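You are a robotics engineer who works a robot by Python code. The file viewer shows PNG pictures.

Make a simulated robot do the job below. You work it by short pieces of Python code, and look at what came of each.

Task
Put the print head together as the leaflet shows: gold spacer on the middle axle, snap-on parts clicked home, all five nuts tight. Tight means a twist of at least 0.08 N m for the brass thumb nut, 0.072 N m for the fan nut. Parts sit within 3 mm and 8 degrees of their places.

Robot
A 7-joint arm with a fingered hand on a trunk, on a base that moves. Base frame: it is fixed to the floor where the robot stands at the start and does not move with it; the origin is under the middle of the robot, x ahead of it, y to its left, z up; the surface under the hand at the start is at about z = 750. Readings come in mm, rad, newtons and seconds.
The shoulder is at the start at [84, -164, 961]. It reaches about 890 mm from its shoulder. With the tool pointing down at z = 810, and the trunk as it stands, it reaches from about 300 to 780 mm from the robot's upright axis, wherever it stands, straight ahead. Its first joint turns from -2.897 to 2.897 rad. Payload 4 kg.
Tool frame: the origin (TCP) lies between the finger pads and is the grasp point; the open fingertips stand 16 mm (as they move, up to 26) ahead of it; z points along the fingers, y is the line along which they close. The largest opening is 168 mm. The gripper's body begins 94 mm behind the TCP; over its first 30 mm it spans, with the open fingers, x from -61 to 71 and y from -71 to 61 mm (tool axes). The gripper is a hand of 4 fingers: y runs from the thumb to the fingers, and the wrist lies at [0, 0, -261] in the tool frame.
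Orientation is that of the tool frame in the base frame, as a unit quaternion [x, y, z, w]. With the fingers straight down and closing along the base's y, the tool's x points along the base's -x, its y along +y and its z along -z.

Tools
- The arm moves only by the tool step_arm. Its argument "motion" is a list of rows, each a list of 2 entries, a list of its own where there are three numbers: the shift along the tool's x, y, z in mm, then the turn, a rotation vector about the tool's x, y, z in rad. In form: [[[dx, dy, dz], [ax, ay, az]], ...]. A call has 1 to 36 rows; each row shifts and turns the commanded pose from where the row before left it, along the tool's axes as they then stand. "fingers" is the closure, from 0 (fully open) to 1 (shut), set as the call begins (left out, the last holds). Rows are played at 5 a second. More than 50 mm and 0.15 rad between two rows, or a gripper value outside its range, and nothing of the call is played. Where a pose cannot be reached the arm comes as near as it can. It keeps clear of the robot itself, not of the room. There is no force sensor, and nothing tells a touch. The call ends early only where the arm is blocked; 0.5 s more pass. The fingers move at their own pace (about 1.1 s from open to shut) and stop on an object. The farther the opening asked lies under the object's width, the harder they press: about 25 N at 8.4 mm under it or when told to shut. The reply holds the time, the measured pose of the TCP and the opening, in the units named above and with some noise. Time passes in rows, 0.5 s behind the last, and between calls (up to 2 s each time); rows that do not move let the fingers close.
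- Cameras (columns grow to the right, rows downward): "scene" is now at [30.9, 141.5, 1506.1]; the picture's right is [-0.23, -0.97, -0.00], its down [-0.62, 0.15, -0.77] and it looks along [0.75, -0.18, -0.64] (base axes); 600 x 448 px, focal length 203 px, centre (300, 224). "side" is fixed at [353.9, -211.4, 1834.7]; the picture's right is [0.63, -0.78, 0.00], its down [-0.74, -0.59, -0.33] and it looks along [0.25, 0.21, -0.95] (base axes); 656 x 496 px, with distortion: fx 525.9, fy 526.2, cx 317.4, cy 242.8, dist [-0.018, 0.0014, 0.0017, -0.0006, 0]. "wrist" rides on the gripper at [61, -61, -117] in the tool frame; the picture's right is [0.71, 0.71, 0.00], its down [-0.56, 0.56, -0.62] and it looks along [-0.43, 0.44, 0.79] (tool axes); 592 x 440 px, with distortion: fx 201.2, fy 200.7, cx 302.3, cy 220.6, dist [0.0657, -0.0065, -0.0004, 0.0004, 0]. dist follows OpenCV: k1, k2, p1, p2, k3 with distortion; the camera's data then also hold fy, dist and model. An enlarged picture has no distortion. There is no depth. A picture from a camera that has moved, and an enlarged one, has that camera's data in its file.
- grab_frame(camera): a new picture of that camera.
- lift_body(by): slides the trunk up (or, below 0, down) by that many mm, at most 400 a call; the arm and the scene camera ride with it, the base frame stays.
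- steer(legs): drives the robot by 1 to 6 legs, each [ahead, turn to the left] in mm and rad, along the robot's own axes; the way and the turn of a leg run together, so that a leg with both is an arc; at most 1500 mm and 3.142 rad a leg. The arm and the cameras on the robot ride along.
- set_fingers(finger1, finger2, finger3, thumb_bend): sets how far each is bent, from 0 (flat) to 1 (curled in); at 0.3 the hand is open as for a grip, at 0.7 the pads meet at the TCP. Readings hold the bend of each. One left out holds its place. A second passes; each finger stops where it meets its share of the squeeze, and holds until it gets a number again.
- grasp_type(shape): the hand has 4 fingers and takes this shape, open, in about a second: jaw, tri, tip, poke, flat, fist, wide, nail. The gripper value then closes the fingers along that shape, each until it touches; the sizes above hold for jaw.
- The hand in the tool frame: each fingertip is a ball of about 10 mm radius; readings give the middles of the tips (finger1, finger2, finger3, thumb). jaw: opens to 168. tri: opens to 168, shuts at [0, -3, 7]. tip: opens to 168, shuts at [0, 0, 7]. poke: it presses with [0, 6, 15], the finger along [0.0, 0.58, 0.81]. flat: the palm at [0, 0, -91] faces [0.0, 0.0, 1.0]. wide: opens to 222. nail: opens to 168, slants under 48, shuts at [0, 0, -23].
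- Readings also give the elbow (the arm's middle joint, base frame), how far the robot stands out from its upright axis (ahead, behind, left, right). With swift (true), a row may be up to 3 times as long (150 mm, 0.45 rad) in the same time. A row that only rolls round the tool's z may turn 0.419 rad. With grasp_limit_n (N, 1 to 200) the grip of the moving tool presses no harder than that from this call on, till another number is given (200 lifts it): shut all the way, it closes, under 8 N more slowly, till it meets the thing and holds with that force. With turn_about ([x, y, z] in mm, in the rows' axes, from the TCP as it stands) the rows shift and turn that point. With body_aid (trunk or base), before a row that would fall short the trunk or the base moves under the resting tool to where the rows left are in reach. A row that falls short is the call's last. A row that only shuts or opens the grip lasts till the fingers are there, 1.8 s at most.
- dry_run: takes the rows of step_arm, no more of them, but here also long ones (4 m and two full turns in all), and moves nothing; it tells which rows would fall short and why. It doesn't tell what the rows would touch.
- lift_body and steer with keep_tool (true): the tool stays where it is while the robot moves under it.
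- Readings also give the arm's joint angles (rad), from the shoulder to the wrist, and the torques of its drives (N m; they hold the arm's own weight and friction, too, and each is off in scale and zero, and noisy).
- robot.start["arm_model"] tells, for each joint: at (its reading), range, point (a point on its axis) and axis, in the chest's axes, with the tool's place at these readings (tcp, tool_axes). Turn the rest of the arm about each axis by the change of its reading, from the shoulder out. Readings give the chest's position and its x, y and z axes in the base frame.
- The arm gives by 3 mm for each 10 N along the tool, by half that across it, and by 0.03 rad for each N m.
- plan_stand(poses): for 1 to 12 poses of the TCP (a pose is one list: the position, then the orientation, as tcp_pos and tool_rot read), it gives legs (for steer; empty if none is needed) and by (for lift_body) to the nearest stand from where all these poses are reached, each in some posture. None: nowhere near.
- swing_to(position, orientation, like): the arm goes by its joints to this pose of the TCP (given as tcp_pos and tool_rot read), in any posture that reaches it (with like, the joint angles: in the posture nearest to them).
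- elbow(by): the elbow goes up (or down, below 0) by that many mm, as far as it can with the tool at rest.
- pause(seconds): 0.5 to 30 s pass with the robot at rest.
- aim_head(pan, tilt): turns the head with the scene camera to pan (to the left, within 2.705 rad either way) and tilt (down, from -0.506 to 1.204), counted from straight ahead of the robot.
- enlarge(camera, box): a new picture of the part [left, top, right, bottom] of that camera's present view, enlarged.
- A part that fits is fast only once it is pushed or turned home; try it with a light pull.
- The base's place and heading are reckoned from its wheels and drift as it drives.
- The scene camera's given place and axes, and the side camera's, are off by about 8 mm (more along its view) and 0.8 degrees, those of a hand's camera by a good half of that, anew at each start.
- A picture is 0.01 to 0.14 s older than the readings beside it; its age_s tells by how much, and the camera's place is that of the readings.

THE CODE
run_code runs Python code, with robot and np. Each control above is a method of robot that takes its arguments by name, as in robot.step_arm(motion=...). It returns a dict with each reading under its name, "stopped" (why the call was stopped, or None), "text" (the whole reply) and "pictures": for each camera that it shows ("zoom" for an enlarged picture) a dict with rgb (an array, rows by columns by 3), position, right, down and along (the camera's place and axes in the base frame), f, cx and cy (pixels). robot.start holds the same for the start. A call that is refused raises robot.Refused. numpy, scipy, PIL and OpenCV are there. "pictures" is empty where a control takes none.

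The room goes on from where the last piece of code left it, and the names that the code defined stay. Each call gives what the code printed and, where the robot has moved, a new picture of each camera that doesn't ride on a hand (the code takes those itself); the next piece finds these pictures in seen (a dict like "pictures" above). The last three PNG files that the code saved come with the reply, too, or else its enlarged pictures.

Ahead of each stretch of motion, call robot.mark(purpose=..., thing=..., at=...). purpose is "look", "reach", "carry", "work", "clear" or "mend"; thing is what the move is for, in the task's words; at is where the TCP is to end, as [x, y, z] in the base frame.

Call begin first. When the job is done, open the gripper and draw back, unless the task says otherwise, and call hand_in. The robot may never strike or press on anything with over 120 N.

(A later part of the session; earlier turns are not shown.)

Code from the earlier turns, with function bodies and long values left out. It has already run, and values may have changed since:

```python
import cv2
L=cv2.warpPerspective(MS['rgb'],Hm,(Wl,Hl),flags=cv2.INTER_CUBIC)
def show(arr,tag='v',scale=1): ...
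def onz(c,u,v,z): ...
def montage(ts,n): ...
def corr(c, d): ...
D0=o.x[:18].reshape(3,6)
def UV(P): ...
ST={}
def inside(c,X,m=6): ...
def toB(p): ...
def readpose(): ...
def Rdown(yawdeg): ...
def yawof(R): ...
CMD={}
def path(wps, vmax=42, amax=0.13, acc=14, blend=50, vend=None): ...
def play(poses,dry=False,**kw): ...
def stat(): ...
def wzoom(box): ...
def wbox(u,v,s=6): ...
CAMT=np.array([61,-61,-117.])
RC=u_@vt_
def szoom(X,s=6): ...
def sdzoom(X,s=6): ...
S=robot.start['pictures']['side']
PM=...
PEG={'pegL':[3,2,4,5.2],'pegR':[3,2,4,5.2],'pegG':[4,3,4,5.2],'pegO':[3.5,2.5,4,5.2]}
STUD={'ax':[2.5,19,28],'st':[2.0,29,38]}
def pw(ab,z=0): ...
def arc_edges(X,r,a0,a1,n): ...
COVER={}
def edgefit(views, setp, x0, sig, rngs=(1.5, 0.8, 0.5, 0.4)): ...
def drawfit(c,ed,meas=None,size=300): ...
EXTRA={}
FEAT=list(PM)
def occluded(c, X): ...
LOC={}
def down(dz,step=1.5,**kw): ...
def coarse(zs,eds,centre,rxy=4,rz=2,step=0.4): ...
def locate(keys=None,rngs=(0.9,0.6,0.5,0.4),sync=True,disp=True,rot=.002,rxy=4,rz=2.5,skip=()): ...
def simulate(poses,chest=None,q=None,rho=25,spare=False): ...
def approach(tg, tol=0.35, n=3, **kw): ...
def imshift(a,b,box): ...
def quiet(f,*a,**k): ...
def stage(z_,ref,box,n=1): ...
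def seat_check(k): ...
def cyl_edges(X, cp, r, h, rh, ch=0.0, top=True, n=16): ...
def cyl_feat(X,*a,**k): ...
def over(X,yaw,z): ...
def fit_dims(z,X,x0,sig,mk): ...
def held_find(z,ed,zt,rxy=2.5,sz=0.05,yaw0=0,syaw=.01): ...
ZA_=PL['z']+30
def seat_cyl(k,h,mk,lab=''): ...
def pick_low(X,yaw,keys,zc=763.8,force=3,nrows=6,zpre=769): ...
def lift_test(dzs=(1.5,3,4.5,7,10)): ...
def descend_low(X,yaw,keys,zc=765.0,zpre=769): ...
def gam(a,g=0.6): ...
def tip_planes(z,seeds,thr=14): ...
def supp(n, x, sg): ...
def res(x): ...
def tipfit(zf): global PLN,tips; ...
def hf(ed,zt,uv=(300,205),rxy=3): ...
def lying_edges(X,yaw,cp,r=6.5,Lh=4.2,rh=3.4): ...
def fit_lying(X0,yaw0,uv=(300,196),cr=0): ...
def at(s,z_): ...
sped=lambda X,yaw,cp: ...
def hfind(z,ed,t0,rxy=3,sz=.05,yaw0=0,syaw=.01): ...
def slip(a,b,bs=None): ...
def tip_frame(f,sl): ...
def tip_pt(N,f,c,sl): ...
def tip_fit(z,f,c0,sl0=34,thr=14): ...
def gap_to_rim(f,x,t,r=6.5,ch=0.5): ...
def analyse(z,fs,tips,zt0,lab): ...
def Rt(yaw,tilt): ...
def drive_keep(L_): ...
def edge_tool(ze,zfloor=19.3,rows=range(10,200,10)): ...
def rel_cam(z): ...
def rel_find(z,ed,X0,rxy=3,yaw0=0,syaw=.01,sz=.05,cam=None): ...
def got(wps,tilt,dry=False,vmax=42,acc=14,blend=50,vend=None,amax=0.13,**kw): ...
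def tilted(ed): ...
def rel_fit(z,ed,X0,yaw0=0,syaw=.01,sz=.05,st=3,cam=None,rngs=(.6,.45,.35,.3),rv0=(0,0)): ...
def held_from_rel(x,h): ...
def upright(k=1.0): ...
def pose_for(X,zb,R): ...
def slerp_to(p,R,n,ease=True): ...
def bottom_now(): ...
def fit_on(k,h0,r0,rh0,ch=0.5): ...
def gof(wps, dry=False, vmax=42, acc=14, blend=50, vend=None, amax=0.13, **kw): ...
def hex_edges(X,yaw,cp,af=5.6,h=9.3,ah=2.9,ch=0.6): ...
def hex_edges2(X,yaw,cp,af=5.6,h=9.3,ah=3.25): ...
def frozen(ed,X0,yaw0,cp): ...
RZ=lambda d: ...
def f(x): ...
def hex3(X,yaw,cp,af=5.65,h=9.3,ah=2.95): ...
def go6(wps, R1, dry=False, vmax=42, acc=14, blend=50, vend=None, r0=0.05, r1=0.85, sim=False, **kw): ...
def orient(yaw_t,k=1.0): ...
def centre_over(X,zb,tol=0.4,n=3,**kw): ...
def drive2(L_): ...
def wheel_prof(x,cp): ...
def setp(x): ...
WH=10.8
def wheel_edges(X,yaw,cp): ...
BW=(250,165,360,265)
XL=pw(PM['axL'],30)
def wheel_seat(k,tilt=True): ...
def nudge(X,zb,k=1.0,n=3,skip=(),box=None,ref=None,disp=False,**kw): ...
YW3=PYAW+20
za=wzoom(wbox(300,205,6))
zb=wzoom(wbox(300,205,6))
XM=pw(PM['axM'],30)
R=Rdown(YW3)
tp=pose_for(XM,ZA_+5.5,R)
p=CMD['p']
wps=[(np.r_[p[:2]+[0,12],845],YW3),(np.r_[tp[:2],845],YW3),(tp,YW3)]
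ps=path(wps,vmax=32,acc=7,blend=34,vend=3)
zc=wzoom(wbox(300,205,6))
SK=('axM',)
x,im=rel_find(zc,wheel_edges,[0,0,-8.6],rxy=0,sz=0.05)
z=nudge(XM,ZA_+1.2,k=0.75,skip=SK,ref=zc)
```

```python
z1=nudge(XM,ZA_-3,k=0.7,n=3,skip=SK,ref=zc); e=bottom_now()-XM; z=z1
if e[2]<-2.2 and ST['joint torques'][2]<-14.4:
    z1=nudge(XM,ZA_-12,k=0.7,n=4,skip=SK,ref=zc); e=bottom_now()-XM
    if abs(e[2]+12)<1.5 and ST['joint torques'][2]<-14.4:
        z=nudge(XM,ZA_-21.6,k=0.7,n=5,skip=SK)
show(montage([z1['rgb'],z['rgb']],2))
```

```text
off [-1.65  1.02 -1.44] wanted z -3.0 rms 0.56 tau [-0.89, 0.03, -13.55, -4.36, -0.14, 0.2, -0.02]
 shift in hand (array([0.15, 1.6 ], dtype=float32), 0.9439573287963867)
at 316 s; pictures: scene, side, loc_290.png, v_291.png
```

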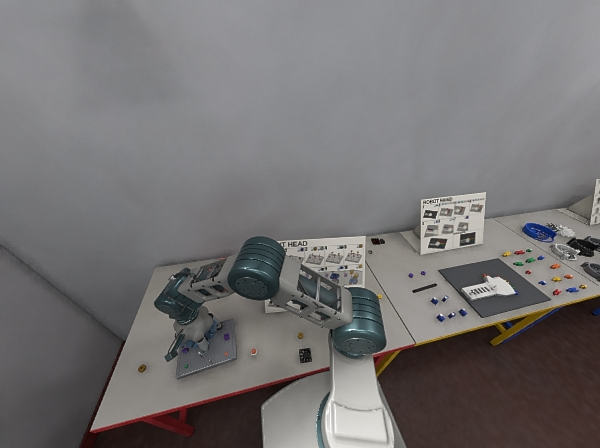

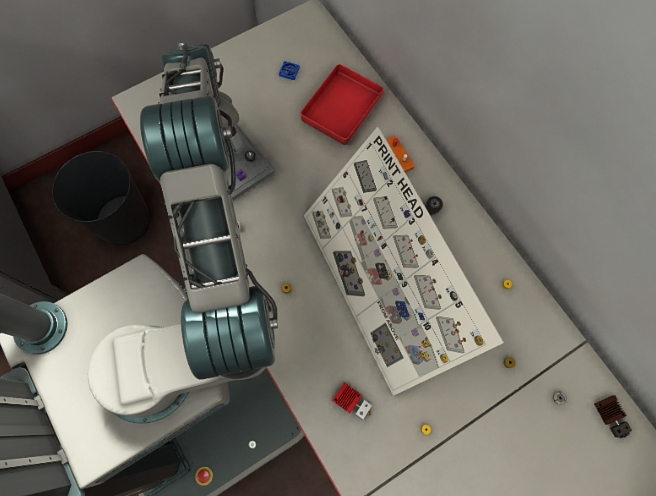

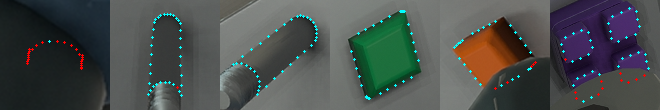

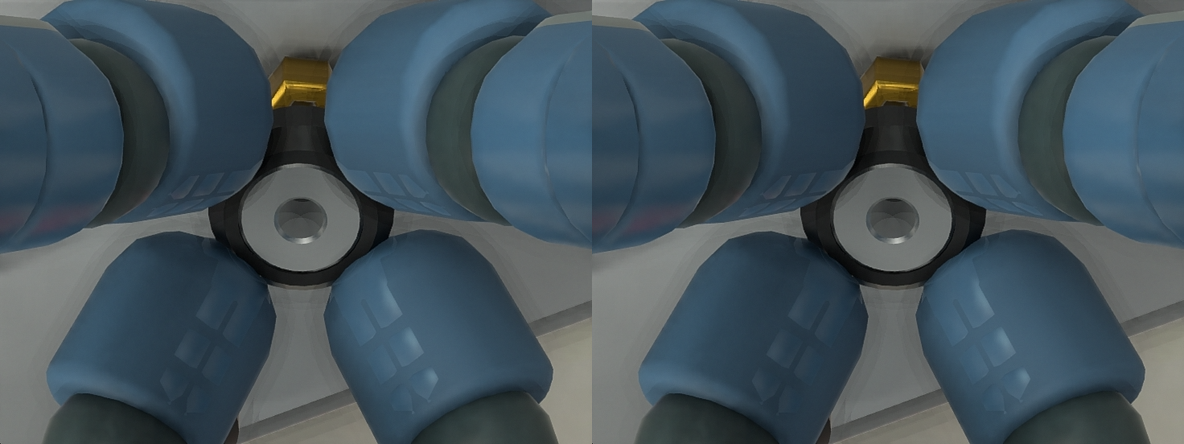

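```python
SK=('axM','axL','axR')
quiet(locate,sync=False,disp=False,skip=SK); e=bottom_now()-XM; print(e)
z=nudge(XM,ZA_+e[2]+0.3,k=0.85,n=3,skip=SK,ref=zc); show(z['rgb'])
```

```text
[-1.64  1.04 -1.43]
off [-1.02  0.64 -1.4 ] wanted z -1.13 rms 0.59 tau [0.08, 0.53, -13.78, -4.38, 0.22, 0.01, 0.04]
 shift in hand (array([0.  , 1.23], dtype=float32), 0.9745191931724548)
at 317 s; pictures: scene, side, loc_292.png, loc_293.png, v_294.png
```

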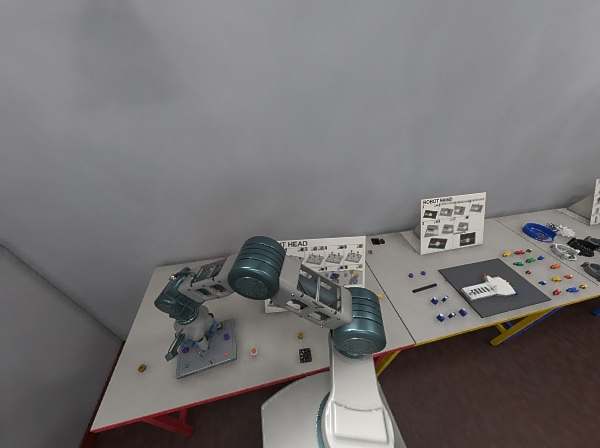

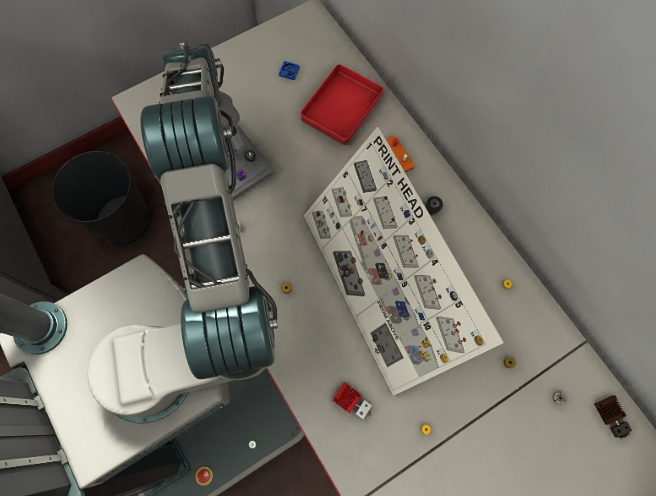

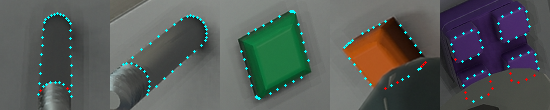

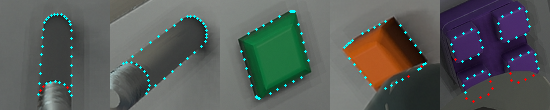

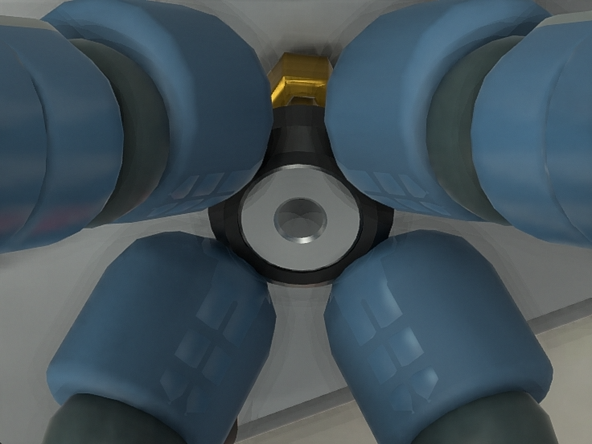

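```python
e=bottom_now()-XM
z=nudge(XM,ZA_+e[2]+0.3,k=0.6,n=3,skip=SK,ref=zc); show(z['rgb'])
```

```text
off [ 0.65 -1.23 -1.94] wanted z -1.1 rms 0.55 tau [0.4, 0.6, -14.97, -4.98, 0.31, 0.06, 0.02]
 shift in hand (array([ 0.04, -0.18], dtype=float32), 0.982063353061676)
at 318 s; pictures: scene, side, loc_295.png, v_296.png
```

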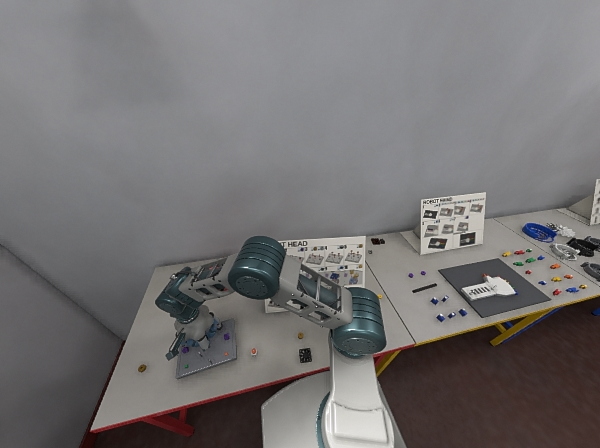

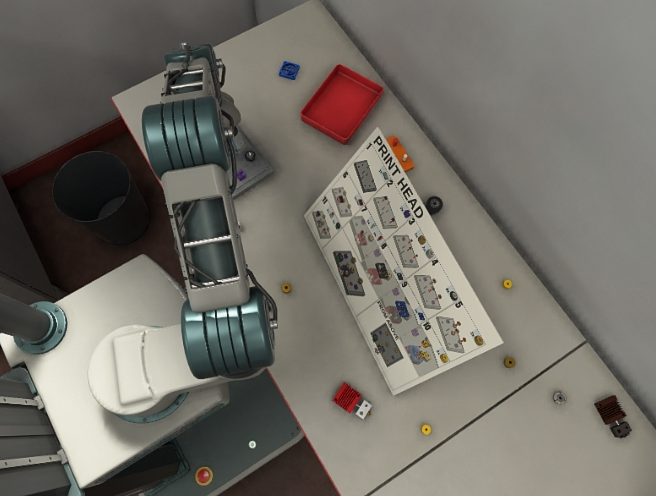

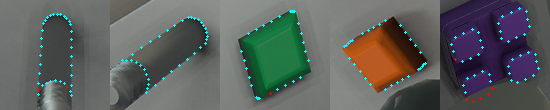

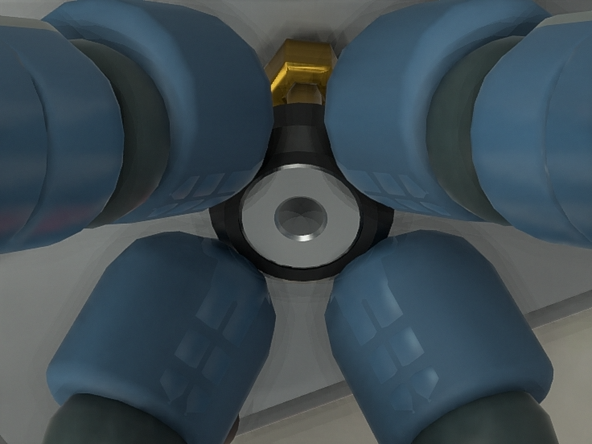

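```python
z1=nudge(XM,ZA_-5,k=1.1,n=4,skip=SK,ref=zc); e=bottom_now()-XM; z=z1
if e[2]<-3.8 and ST['joint torques'][2]<-14.4:
    z1=nudge(XM,ZA_-13,k=0.7,n=4,skip=SK,ref=zc); e=bottom_now()-XM
    if abs(e[2]+13)<1.5 and ST['joint torques'][2]<-14.4:
        z=nudge(XM,ZA_-21.6,k=0.7,n=5,skip=SK)
show(montage([z1['rgb'],z['rgb']],2))
```

```text
off [ 0.43  0.38 -5.59] wanted z -5.0 rms 0.48 tau [-0.21, -0.17, -15.13, -4.92, -0.06, -0.07, 0.04]
 shift in hand (array([0.06, 1.38], dtype=float32), 0.9473884701728821)
off [  0.68  -0.73 -12.54] wanted z -13.0 rms 0.57 tau [-0.23, 0.03, -15.3, -4.91, 0.0, 0.05, 0.02]
 shift in hand (array([0.21, 1.14], dtype=float32), 0.7469725012779236)
off [  0.01   0.13 -20.45] wanted z -21.6 rms 0.57 tau [-0.15, -0.23, -15.44, -4.75, -0.02, 0.01, 0.03]
at 322 s; pictures: scene, side, loc_298.png, loc_299.png, v_300.png
```

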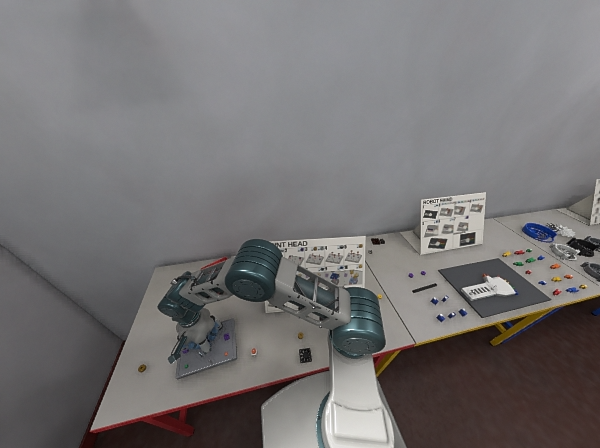

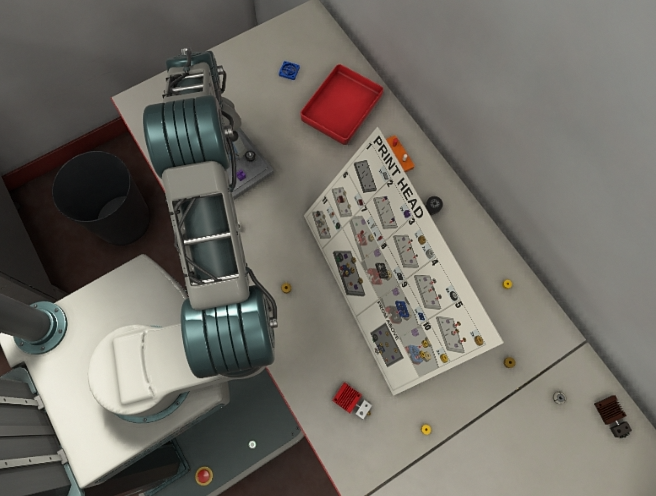

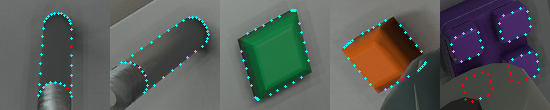

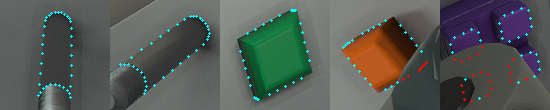

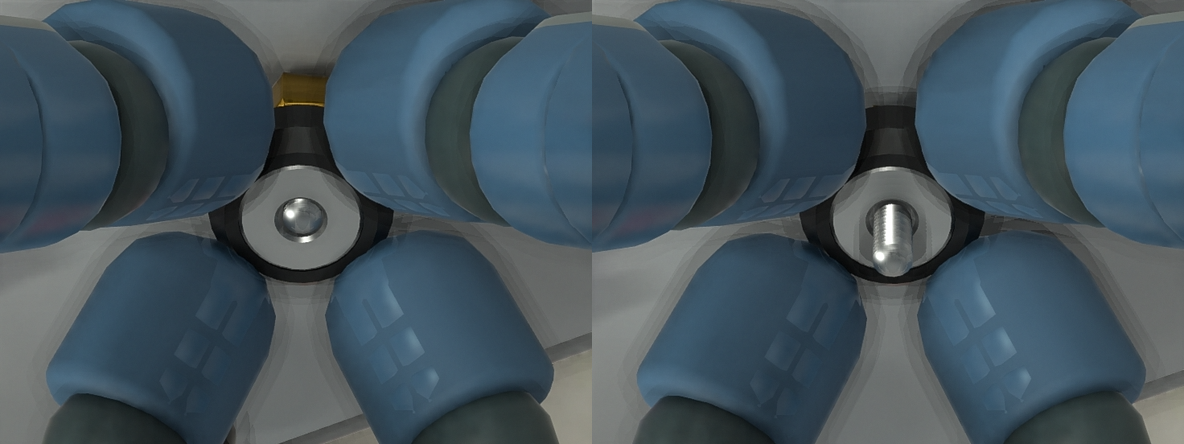

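```python
CMD['p']=LOC['p'].copy(); down(1.2,step=0.7)
robot.mark(purpose='clear',thing='third wheel',at=list(toB(CMD['p']+[0,0,4])))
p=CMD['p'].copy(); R=CMD['R']
play([(p,R),(p+[0,0,1],R),(p+[0,0,4],R)],fingers=0.76); stat()
COVER['axM']=20.5
quiet(locate,sync=False,disp=False,skip=SK); x,im=wheel_seat('axM'); show(im)
show(L[150:900,1250:2100])
```

```text
t 323.0 read-cmd [ 2.27 -0.55  0.92] [ 0.08 -0.5  -0.42] cmd [674.67 314.11 801.56] 5.9 w 20.5 tips [-0.3, 19.1, 5.9] [0.2, -17.7, 6.3] 
 q [0.309, -1.511, 0.887, 1.45, 0.007, 0.798, 0.768] tau [-0.34, -0.27, -14.93, -4.38, -0.07, 0.28, 0.02] chest z 1098.5
t 324.7 read-cmd [-0.23  0.44  0.33] [ 0.08 -0.5  -0.42] cmd [674.67 314.11 805.56] 5.9 w 40.8 tips [0.0, 28.7, 7.0] [-0.4, -29.6, 6.3] 
 q [0.307, -1.513, 0.88, 1.454, 0.007, 0.803, 0.77] tau [-0.28, 0.19, -15.24, -4.83, -0.01, 0.09, 0.01] chest z 1098.5
axM wheel offset from top=20 [-0.14 -0.58 -1.07  2.37  0.07] n 47 rms 1.0
at 325 s; pictures: scene, side, loc_301.png, v_302.png, v_303.png
```

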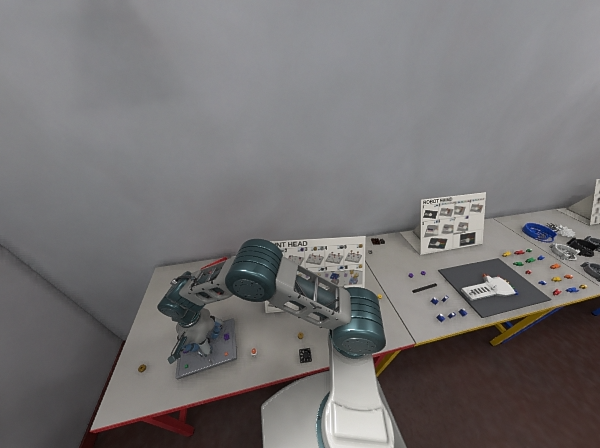

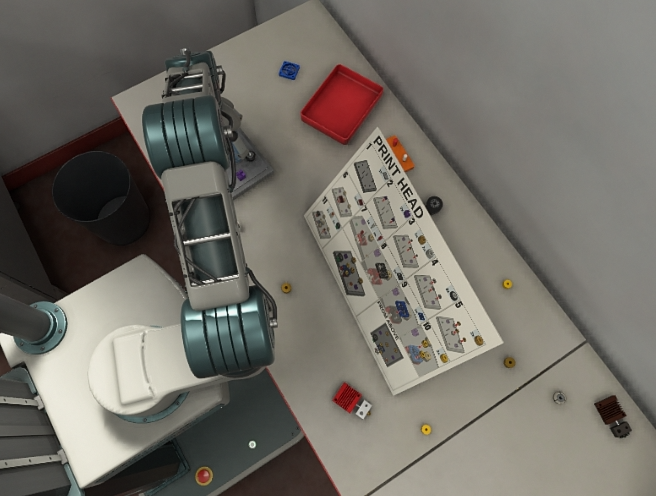

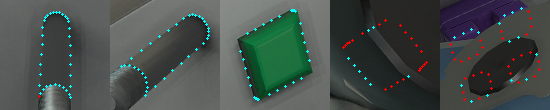

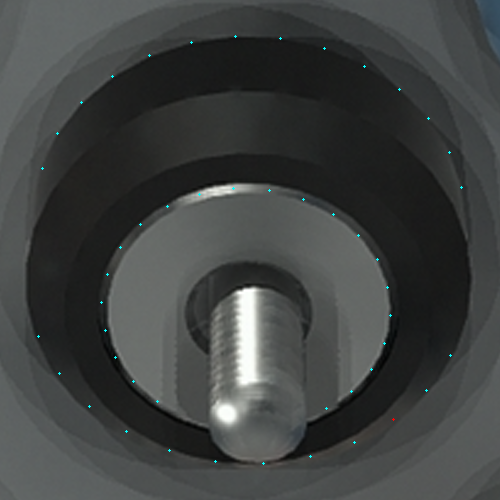

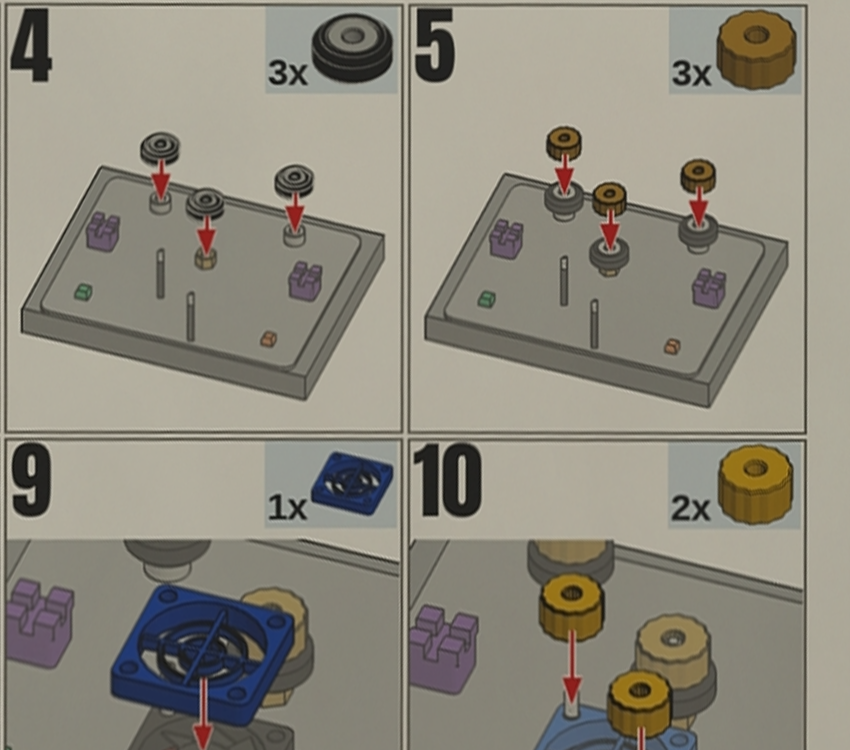

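```python
a=szoom(LOC['p']+[0,0,20],6); b=sdzoom(LOC['p']+[0,0,20],6); w=robot.grab_frame(camera='wrist')['pictures']['wrist']
show(montage([cv2.resize(a['rgb'],None,fx=1.6,fy=1.6,interpolation=cv2.INTER_CUBIC),cv2.resize(w['rgb'],None,fx=1.6,fy=1.6,interpolation=cv2.INTER_CUBIC)],2))
print(ST["joints allow a turn about the tool's z of"]); print(robot.start['arm_model'])
```

```text
[2.094, -3.665]
{'at': [1.42628, -0.70372, -0.37036, 1.94273, -0.55449, 1.5694, -1.73887], 'range': [[-2.86234, 2.86234], [-2.35619, 2.35619], [-1.46608, 2.05949], [0.03491, 2.56563], [-1.46608, 1.46608], [-2.00713, 2.00713], [-3.00197, 3.00197]], 'point': [[60.0, 0.0, -159.7], [83.9, -164.2, -79.7], [83.9, -164.2, 0.1], [37.9, -123.6, 257.6], [196.6, -263.5, 293.2], [270.4, -276.0, 293.1], [270.4, -276.0, 223.1]], 'axis': [[0.0, 0.0, -1.0], [0.0, 0.0, -1.0], [0.6613, 0.7502, -0.0001], [0.6613, 0.7502, -0.0001], [-0.0012, 0.001, -1.0], [0.1673, 0.9859, 0.0008], [0.0002, 0.0007, -1.0]], 'slides': [False, False, False, False, False, False, False], 'tcp': [270.5, -275.8, 32.3], 'tool_axes': [[-1.0, 0.0, -0.0002], [0.0, 1.0, 0.0007], [0.0002, 0.0007, -1.0]]}
at 325 s; pictures: v_304.png
```

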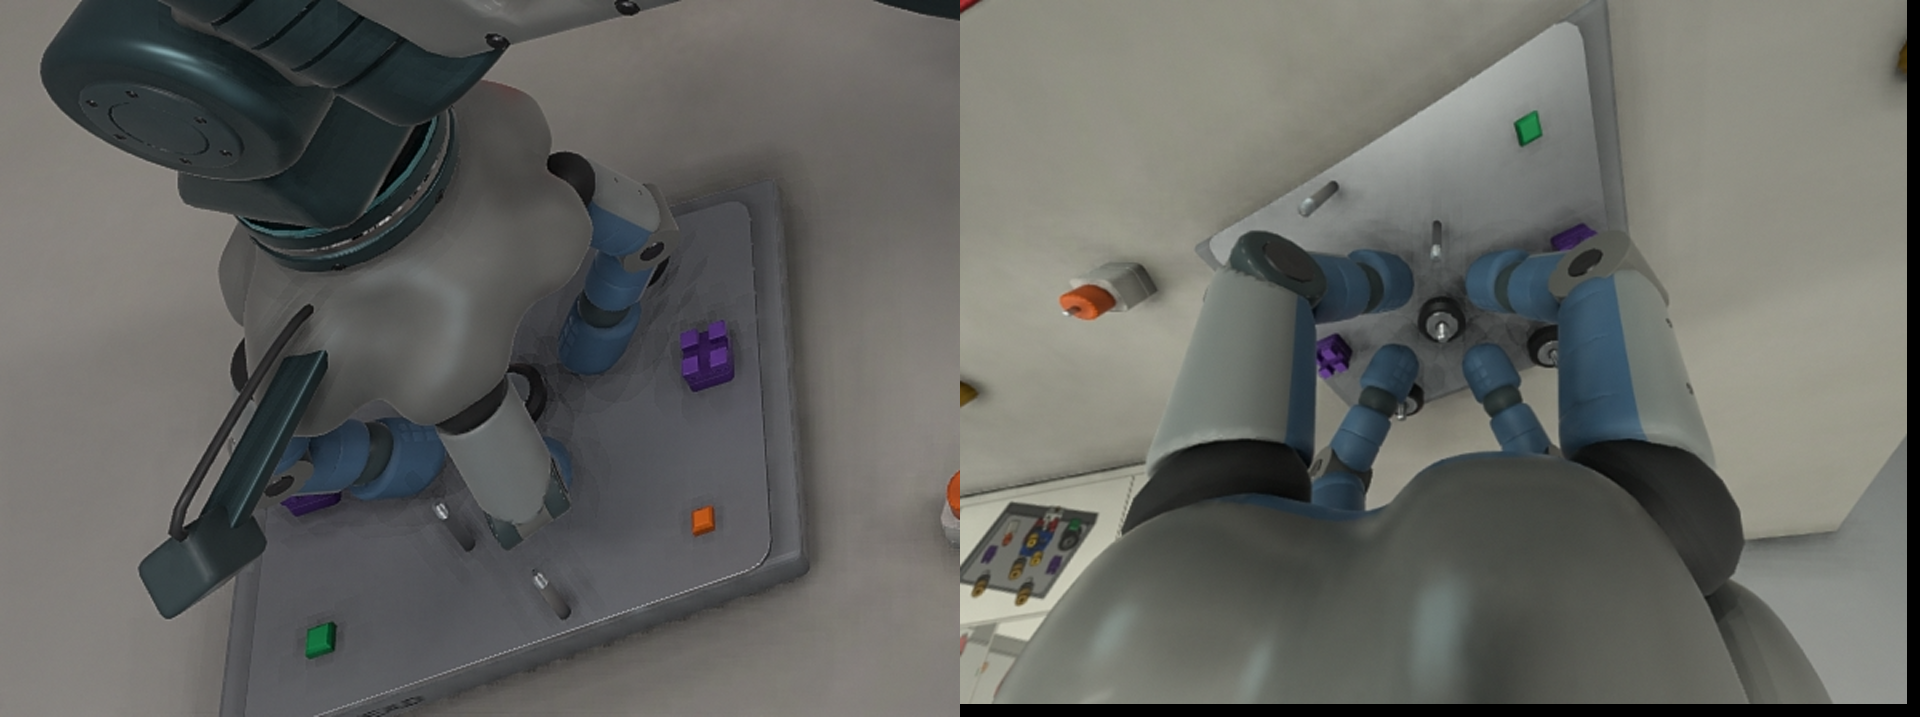

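```python
print(FEAT,list(EXTRA),STUD)
sc=corr(S,D0[0])
for u,v in ((0,182),(118,122)): print(UV(onz(sc,u,v,0)))
for u,v in ((112,97),(318,2)): print('table',UV(onz(sc,u,v,748)))
def vis(X,yaw):
    R=Rdown(yaw); c=dict(LOC['w']); c={k:v for k,v in c.items() if k[0]!='_'}; c['position']=X+R@CAMT; c['right'],c['down'],c['along']=(R@RC).T
    out=[]
    for k in FEAT+list(EXTRA):
        P=EXTRA[k][0] if k in EXTRA else pw(PM[k],2 if k in PEG else (COVER.get(k,0)+STUD[k[:2]][1])/2)
        if inside(c,P,8) and not occluded(c,P): out.append(k)
    return out
for k in ('axL','axR','axM'):
    for yw in (6,51,96,141,186,206): print(k,yw,vis(pw(PM[k],52),yw))
```

```text
['axM', 'axL', 'axR', 'stA', 'stB', 'pegG', 'pegO'] ['clipR', 'clipL'] {'ax': [np.float64(2.4636283187536745), np.float64(20.718192704829438), 30], 'st': [np.float64(1.9687297505638133), np.float64(30.721486337483164), 39]}
[-165.97 1316.35]
[ 332.39 1317.52]
table [378.09 816.7 ]
table [952.36 800.65]
axL 6 ['axL', 'stA', 'stB', 'pegG', 'pegO', 'clipR', 'clipL']
axL 51 ['axM', 'axL', 'axR', 'stA', 'pegG', 'clipR', 'clipL']
axL 96 ['axM', 'axL', 'axR', 'stA', 'stB', 'pegG', 'clipL']
axL 141 ['axM', 'axL', 'axR', 'stB', 'pegO', 'clipR', 'clipL']
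axL 186 ['axL', 'axR', 'stA', 'pegG', 'pegO', 'clipR', 'clipL']
axL 206 ['axM', 'axL', 'axR', 'stA', 'pegG', 'clipL']
axR 6 ['axM', 'axL', 'axR', 'stA', 'pegO', 'clipR', 'clipL']
axR 51 ['axM', 'axR', 'stA', 'stB', 'pegG', 'pegO', 'clipR', 'clipL']
axR 96 ['axL', 'axR', 'stB', 'pegO', 'clipR']
axR 141 ['axM', 'axL', 'axR', 'stA', 'pegG']
axR 186 ['axM', 'axR', 'stA', 'stB', 'pegG', 'pegO', 'clipR']
axR 206 ['axM', 'axR', 'stA', 'stB', 'pegO', 'clipR']
axM 6 ['axM', 'axR', 'stA', 'stB', 'pegG', 'pegO', 'clipR', 'clipL']
axM 51 ['axM', 'axL', 'axR', 'stA', 'stB', 'pegG', 'pegO', 'clipR']
axM 96 ['axM', 'axL', 'axR', 'stA', 'stB', 'pegO', 'clipR', 'clipL']
axM 141 ['axM', 'axL', 'axR', 'stA', 'pegG', 'pegO', 'clipR', 'clipL']
axM 186 ['axM', 'axR', 'stA', 'stB', 'pegG', 'clipR', 'clipL']
axM 206 ['axM', 'axL', 'axR', 'stA', 'stB', 'pegG']
at 325 s; pictures: none, as the robot has not moved
```

```python
B1=np.array([717.1,517.4,758.4]); YN=96.
CMD['p']=LOC['p'].copy(); p=CMD['p']
robot.mark(purpose='reach',thing='first brass thumb nut',at=list(toB(np.r_[B1[:2],767.])))
wps=[(np.r_[p[:2],850],YW3),(np.r_[B1[:2],850],YN-12),(np.r_[B1[:2],792],YN)]
ps=path(wps,vmax=44,acc=12,blend=28,vend=5,amax=0.145); print(len(ps)); simulate(ps,rho=30)
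print([(np.round(p_[2]),round(yawof(R_))) for p_,R_ in ps])
play(ps); stat()
w=robot.grab_frame(camera='wrist')['pictures']['wrist']; z=wzoom(wbox(300,190,6))
show(montage([w['rgb'],z['rgb']],2))
```

```text
16
sim: end q [-0.41 -0.88  1.28  0.72  0.    1.14 -0.71] err 0.0 min clearance (arm-leaf, arm-wall, hand-leaf, hand-wall) [234. 358. 164. 363.] at end [307. 382. 358. 389.]
[(np.float64(816.0), 6), (np.float64(838.0), 7), (np.float64(849.0), 13), (np.float64(850.0), 21), (np.float64(850.0), 28), (np.float64(850.0), 36), (np.float64(850.0), 44), (np.float64(850.0), 52), (np.float64(850.0), 59), (np.float64(850.0), 67), (np.float64(850.0), 75), (np.float64(844.0), 82), (np.float64(828.0), 88), (np.float64(809.0), 93), (np.float64(796.0), 95), (np.float64(792.0), 96)]
t 328.4 read-cmd [ 3.88 -0.07  0.88] [ 0.08 -0.47 -0.42] cmd [717.1 517.4 792. ] 96.0 w 40.8 tips [0.2, 30.3, 6.7] [-0.4, -29.6, 6.3] 
 q [-0.424, -0.871, 1.285, 0.717, 0.016, 1.136, -0.723] tau [-0.04, -0.7, -17.9, -5.42, -0.04, -0.05, 0.06] chest z 1100.7
at 328 s; pictures: scene, side, v_305.png
```

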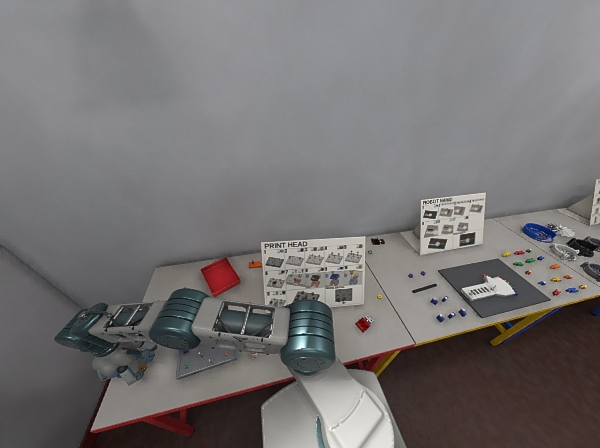

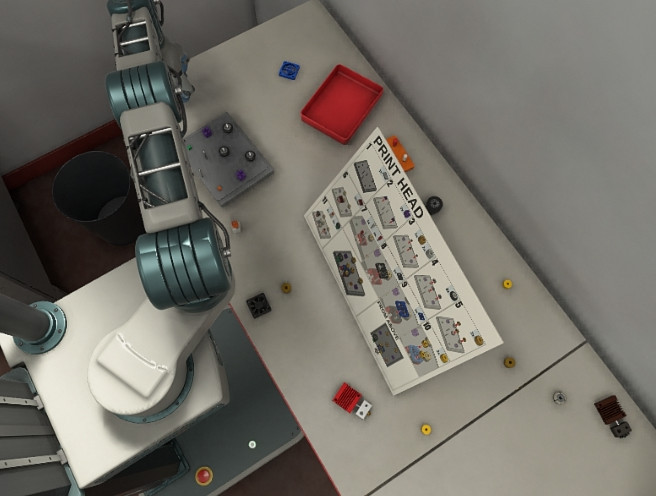

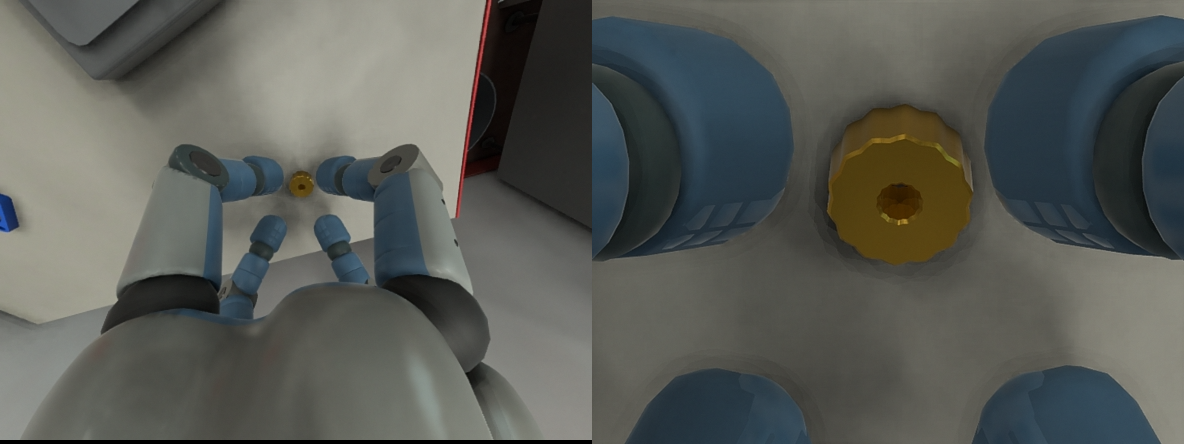

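```python
def nut_edges_gen(r,h,rh):
    def ed(X,yaw,cp):
        d=(cp-X)[:2]; a=np.arctan2(d[1],d[0])
        parts=[arc_edges(X-[0,0,.1],rh,0,2*np.pi*(1-1/12),12),arc_edges(X-[0,0,.3],r,a+1.5,a+2*np.pi-1.5,20),arc_edges(X-[0,0,h-.3],r,a-1.1,a+1.1,14)]
        P=np.concatenate([q[0] for q in parts]); return P,np.concatenate([q[1] for q in parts]),np.ones(len(P),bool)
    return ed
def nut_dims(z,X0,r0=10.2,h0=10,rh0=3.1):
    c=rel_cam(z); zf=X0[2]-h0; st_={}
    c0=coarse([c],[lambda cp:nut_edges_gen(r0,h0,rh0)(np.array(X0,float),0,cp)],np.zeros(3),6,0,0.25)
    def setp(x): st_['x']=x
    e=lambda cp: nut_edges_gen(*st_['x'][2:5])(np.r_[st_['x'][:2],zf+st_['x'][3]],0,cp)
    x,s,meas=edgefit([((lambda x:c),e,False)],setp,np.r_[(X0-c0)[:2],r0,h0,rh0],np.array([2,2,1,2,.5]),rngs=(1,.7,.5,.4)); print('x y r h rh',x,'rms',np.sqrt(np.mean(s.fun**2)).round(2)); return x,drawfit(c,e,meas[0],600)
zf=747.6-readpose()[0][2]; print(zf)
x,im=nut_dims(z,np.array([0,0,zf+10])); show(im)
```

```text
-45.28357524258399
x y r h rh [-1.32 -0.7  10.45 10.24  2.96] rms 1.01
at 328 s; pictures: v_306.png
```

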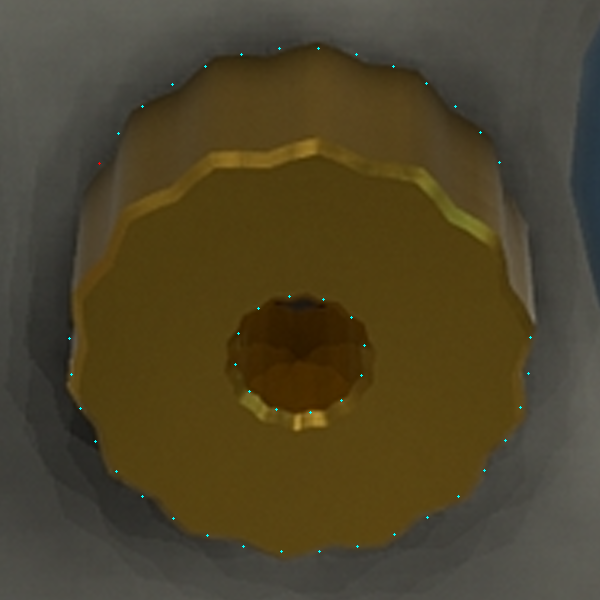

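```python
NH=10.2; nut_edges=nut_edges_gen(10.45,NH,2.96)
p=CMD['p'].copy(); R=CMD['R']; d=np.r_[x[:2]*0.6,zf+19.5]
play([(p+[d[0]*a,d[1]*a,d[2]*b],R) for a,b in ((.35,.2),(.75,.5),(1,.76),(1,.92),(1,1))],fingers=0.79); stat()
z=wzoom(wbox(300,205,6)); rz=747.6+NH-readpose()[0][2]; print(rz)
x,im=rel_find(z,nut_edges,[0,0,-9.2],rxy=4,sz=0.1); show(montage([z['rgb'],im],2)); print(ST['fingertips'])
```

```text
t 329.6 read-cmd [ 4.78 -0.63  1.77] [ 0.08 -0.47 -0.54] cmd [716.31 516.98 766.22] 96.0 w 33.5 tips [0.5, 27.4, 7.3] [0.2, -26.7, 6.5] 
 q [-0.433, -0.859, 1.33, 0.719, 0.014, 1.091, -0.723] tau [-0.29, -0.28, -17.76, -5.71, 0.04, -0.05, 0.04] chest z 1100.7
-10.182654355840214
rel [-1.21  0.52 -9.21  0.  ] along tool [1.15 0.65 9.21] n 44 rms 1.07
[[27.4, -0.1, 6.8], [0.5, 27.4, 7.3], [-26.5, -0.5, 7.1], [0.2, -26.7, 6.5]]
at 330 s; pictures: scene, side, v_307.png
```

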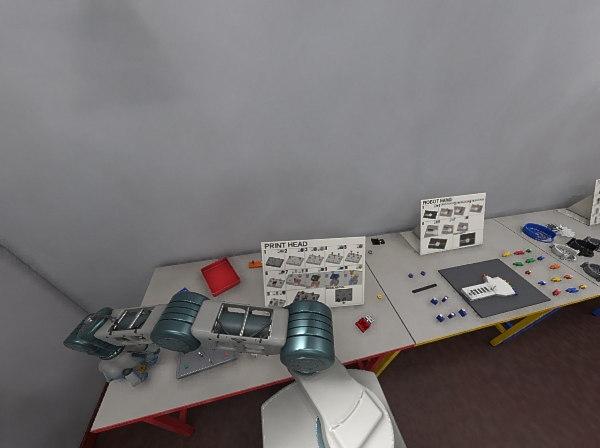

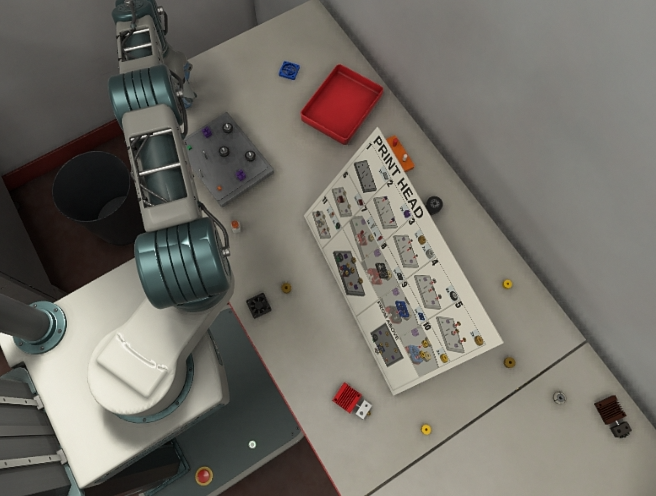

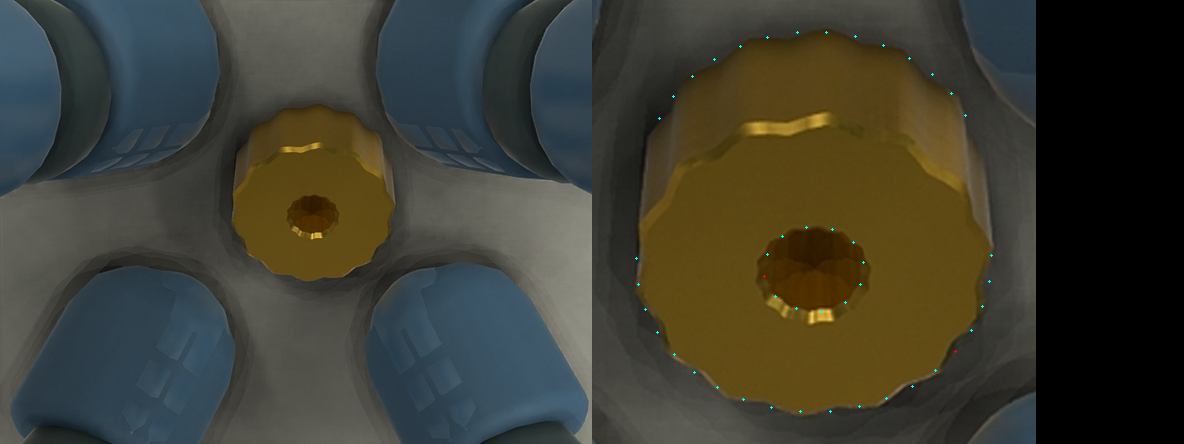

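```python
p=CMD['p']+[-0.8,0.7,-1.4]
play(slerp_to(p,CMD['R'],2)+[(p,CMD['R'])]*5,fingers=1.0,grasp_limit_n=7); stat(); print(ST['fingertips'],ST['bend'])
za=wzoom(wbox(300,205,6))
robot.mark(purpose='carry',thing='first brass thumb nut',at=list(toB(pw(PM['axL'],45))))
play([(p+[0,0,d],CMD['R']) for d in (1,2.5,4.5,7)]); stat(); print(ST['fingertips'],ST['bend'])
zb=wzoom(wbox(300,205,6)); print(imshift(za,zb,BW))
x,im=rel_fit(zb,nut_edges,[0,0,-9.1],sz=0.05); show(montage([za['rgb'],zb['rgb'],im],3))
```

```text
t 331.4 read-cmd [ 4.68 -0.03  2.27] [ 0.2  -0.58 -0.54] cmd [715.51 517.68 764.82] 96.0 w 13.8 tips [-0.3, 18.4, 7.4] [0.0, -15.4, 6.9] 
 q [-0.435, -0.86, 1.33, 0.719, 0.014, 1.087, -0.721] tau [-0.2, -0.25, -15.97, -4.45, -0.09, 0.29, 0.03] chest z 1100.7
[[18.3, 0.7, 7.1], [-0.3, 18.4, 7.4], [-16.0, -0.3, 6.4], [0.0, -15.4, 6.9]] [0.66, 0.66, 0.67, 0.67]
t 332.7 read-cmd [ 4.48 -0.43  0.77] [ 0.08 -0.47 -0.54] cmd [715.51 517.68 771.82] 96.0 w 13.7 tips [-0.3, 18.4, 7.4] [0.0, -15.4, 6.9] 
 q [-0.428, -0.867, 1.316, 0.728, 0.014, 1.094, -0.719] tau [-0.21, -0.08, -18.01, -5.66, 0.04, 0.11, 0.04] chest z 1100.7
[[18.3, 0.7, 7.1], [-0.3, 18.4, 7.4], [-16.0, -0.3, 6.4], [0.0, -15.4, 6.9]] [0.66, 0.66, 0.67, 0.67]
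(array([-0.13, -0.18], dtype=float32), 0.9854625463485718)
rel [-0.24 -0.04 -9.1   0.    7.29  0.24] n 13 rms 1.18
at 333 s; pictures: scene, side, v_308.png
```

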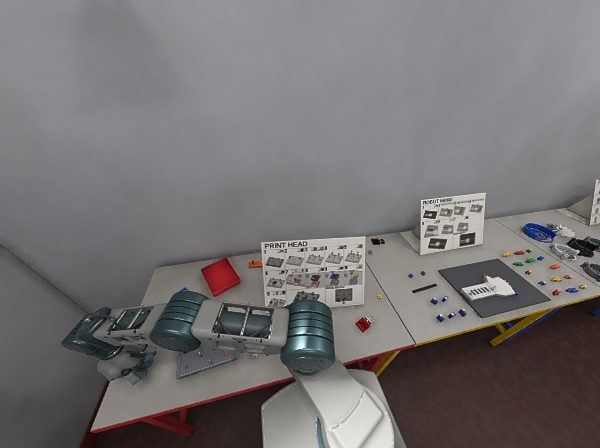

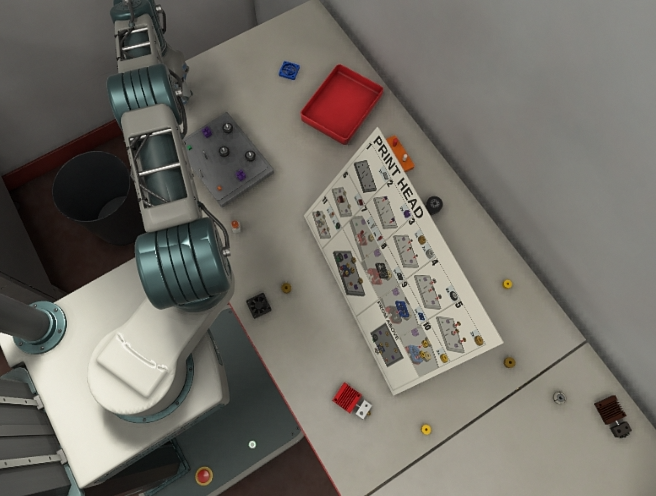

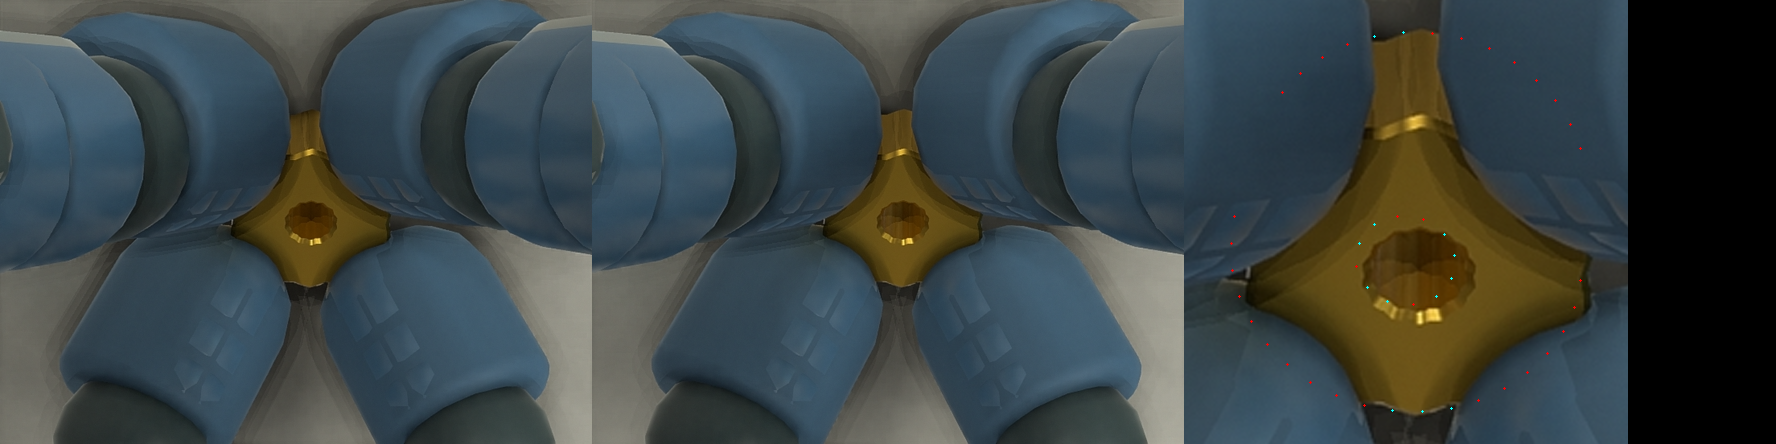

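```python
def from_px(z,u,v,zrel):
    c=rel_cam(z); return onz(c,u,v,zrel)
def hole_ed(r): 
    def ed(X,yaw,cp):
        q=arc_edges(X,r,0,2*np.pi*(1-1/28),28); return q[0],q[1],np.ones(len(q[0]),bool)
    return ed
X0=from_px(zb,310.5,223.3,-9.1); print(X0,CMD['R'].T@X0, CMD['R'].T@from_px(z,313,217,-9.21))
x,im=rel_find(zb,hole_ed(3.2),X0,rxy=0,sz=0.02); show(im)
```

```text
[-0.16  1.24 -9.1 ] [0.03 1.25 9.1 ] [0.89 0.85 9.21]
rel [-0.2  1.2 -9.1  0. ] along tool [0.07 1.21 9.1 ] n 26 rms 0.85
at 333 s; pictures: v_309.png
```

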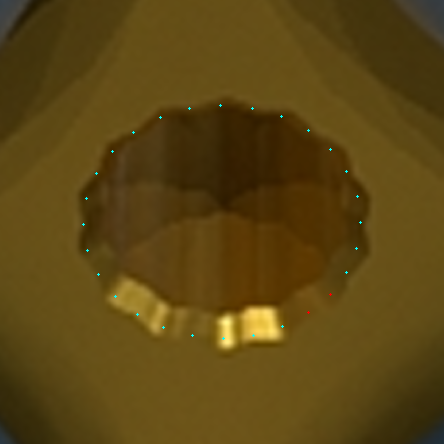

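```python
held_from_rel(np.r_[x,0,0],NH); YS=186.
R=Rdown(YS); tp=pose_for(XL,ZA_+6,R); p=CMD['p']
wps=[(np.r_[p[:2]+[0,-8],845],YN+10),(np.r_[tp[:2],845],YS-4),(tp,YS)]
ps=path(wps,vmax=30,acc=7,blend=30,vend=3,amax=0.14); print(len(ps),[(np.round(p_[2]),round(yawof(R_))) for p_,R_ in ps]); simulate(ps,rho=20); play(ps); stat()
zc=wzoom(wbox(300,205,6)); print(imshift(zb,zc,BW))
SK=('axL',)
LOC['bias']=np.array([-1.2,0,0]); locate(sync=False,disp=True,rxy=6,skip=SK)
print('off',bottom_now()-XL)
show(zc['rgb'])
```

```text
17 [(np.float64(778.0), 97), (np.float64(792.0), 99), (np.float64(811.0), 101), (np.float64(835.0), 107), (np.float64(844.0), 115), (np.float64(845.0), 122), (np.float64(845.0), 130), (np.float64(845.0), 138), (np.float64(845.0), 145), (np.float64(845.0), 153), (np.float64(845.0), 160), (np.float64(845.0), 168), (np.float64(844.0), 175), (np.float64(843.0), 180), (np.float64(839.0), -177), (np.float64(832.0), -175), (np.float64(829.0), -174)]
sim: end q [ 0.22 -1.38  1.    1.12  0.    1.02 -2.42] err 0.0 min clearance (arm-leaf, arm-wall, hand-leaf, hand-wall) [261. 320. 207. 289.] at end [261. 320. 207. 289.]
t 336.6 read-cmd [2.27 0.07 0.52] [ 0.06 -0.17 -0.41] cmd [725.43 348.03 829.1 ] -174.0 w 13.7 tips [-0.3, 18.4, 7.4] [0.0, -15.4, 6.9] 
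 q [0.237, -1.403, 1.028, 1.087, 0.003, 1.026, -2.412] tau [0.16, -0.36, -16.73, -5.77, 0.07, -0.07, 0.08] chest z 1103.3
(array([-2.18, -0.42], dtype=float32), 0.7579594850540161)
sight [723.83 348.85 828.92] yaw -174.5 tilt [0.11 0.07] | -cmd [-1.6   0.81 -0.19] -0.5 | -read [-3.87  0.75 -0.71] 
   fix [-3.57 -0.04  0.59 -0.06 -0.03 -0.17] sd [0.18 0.22 0.19] {'axR': 24, 'stA': 32, 'pegG': 11, 'pegO': 30, 'clipR': 48, 'clipL': 19} rms 0.94
off [-1.57  0.85  5.81]
at 337 s; pictures: scene, side, loc_310.png, v_311.png
```

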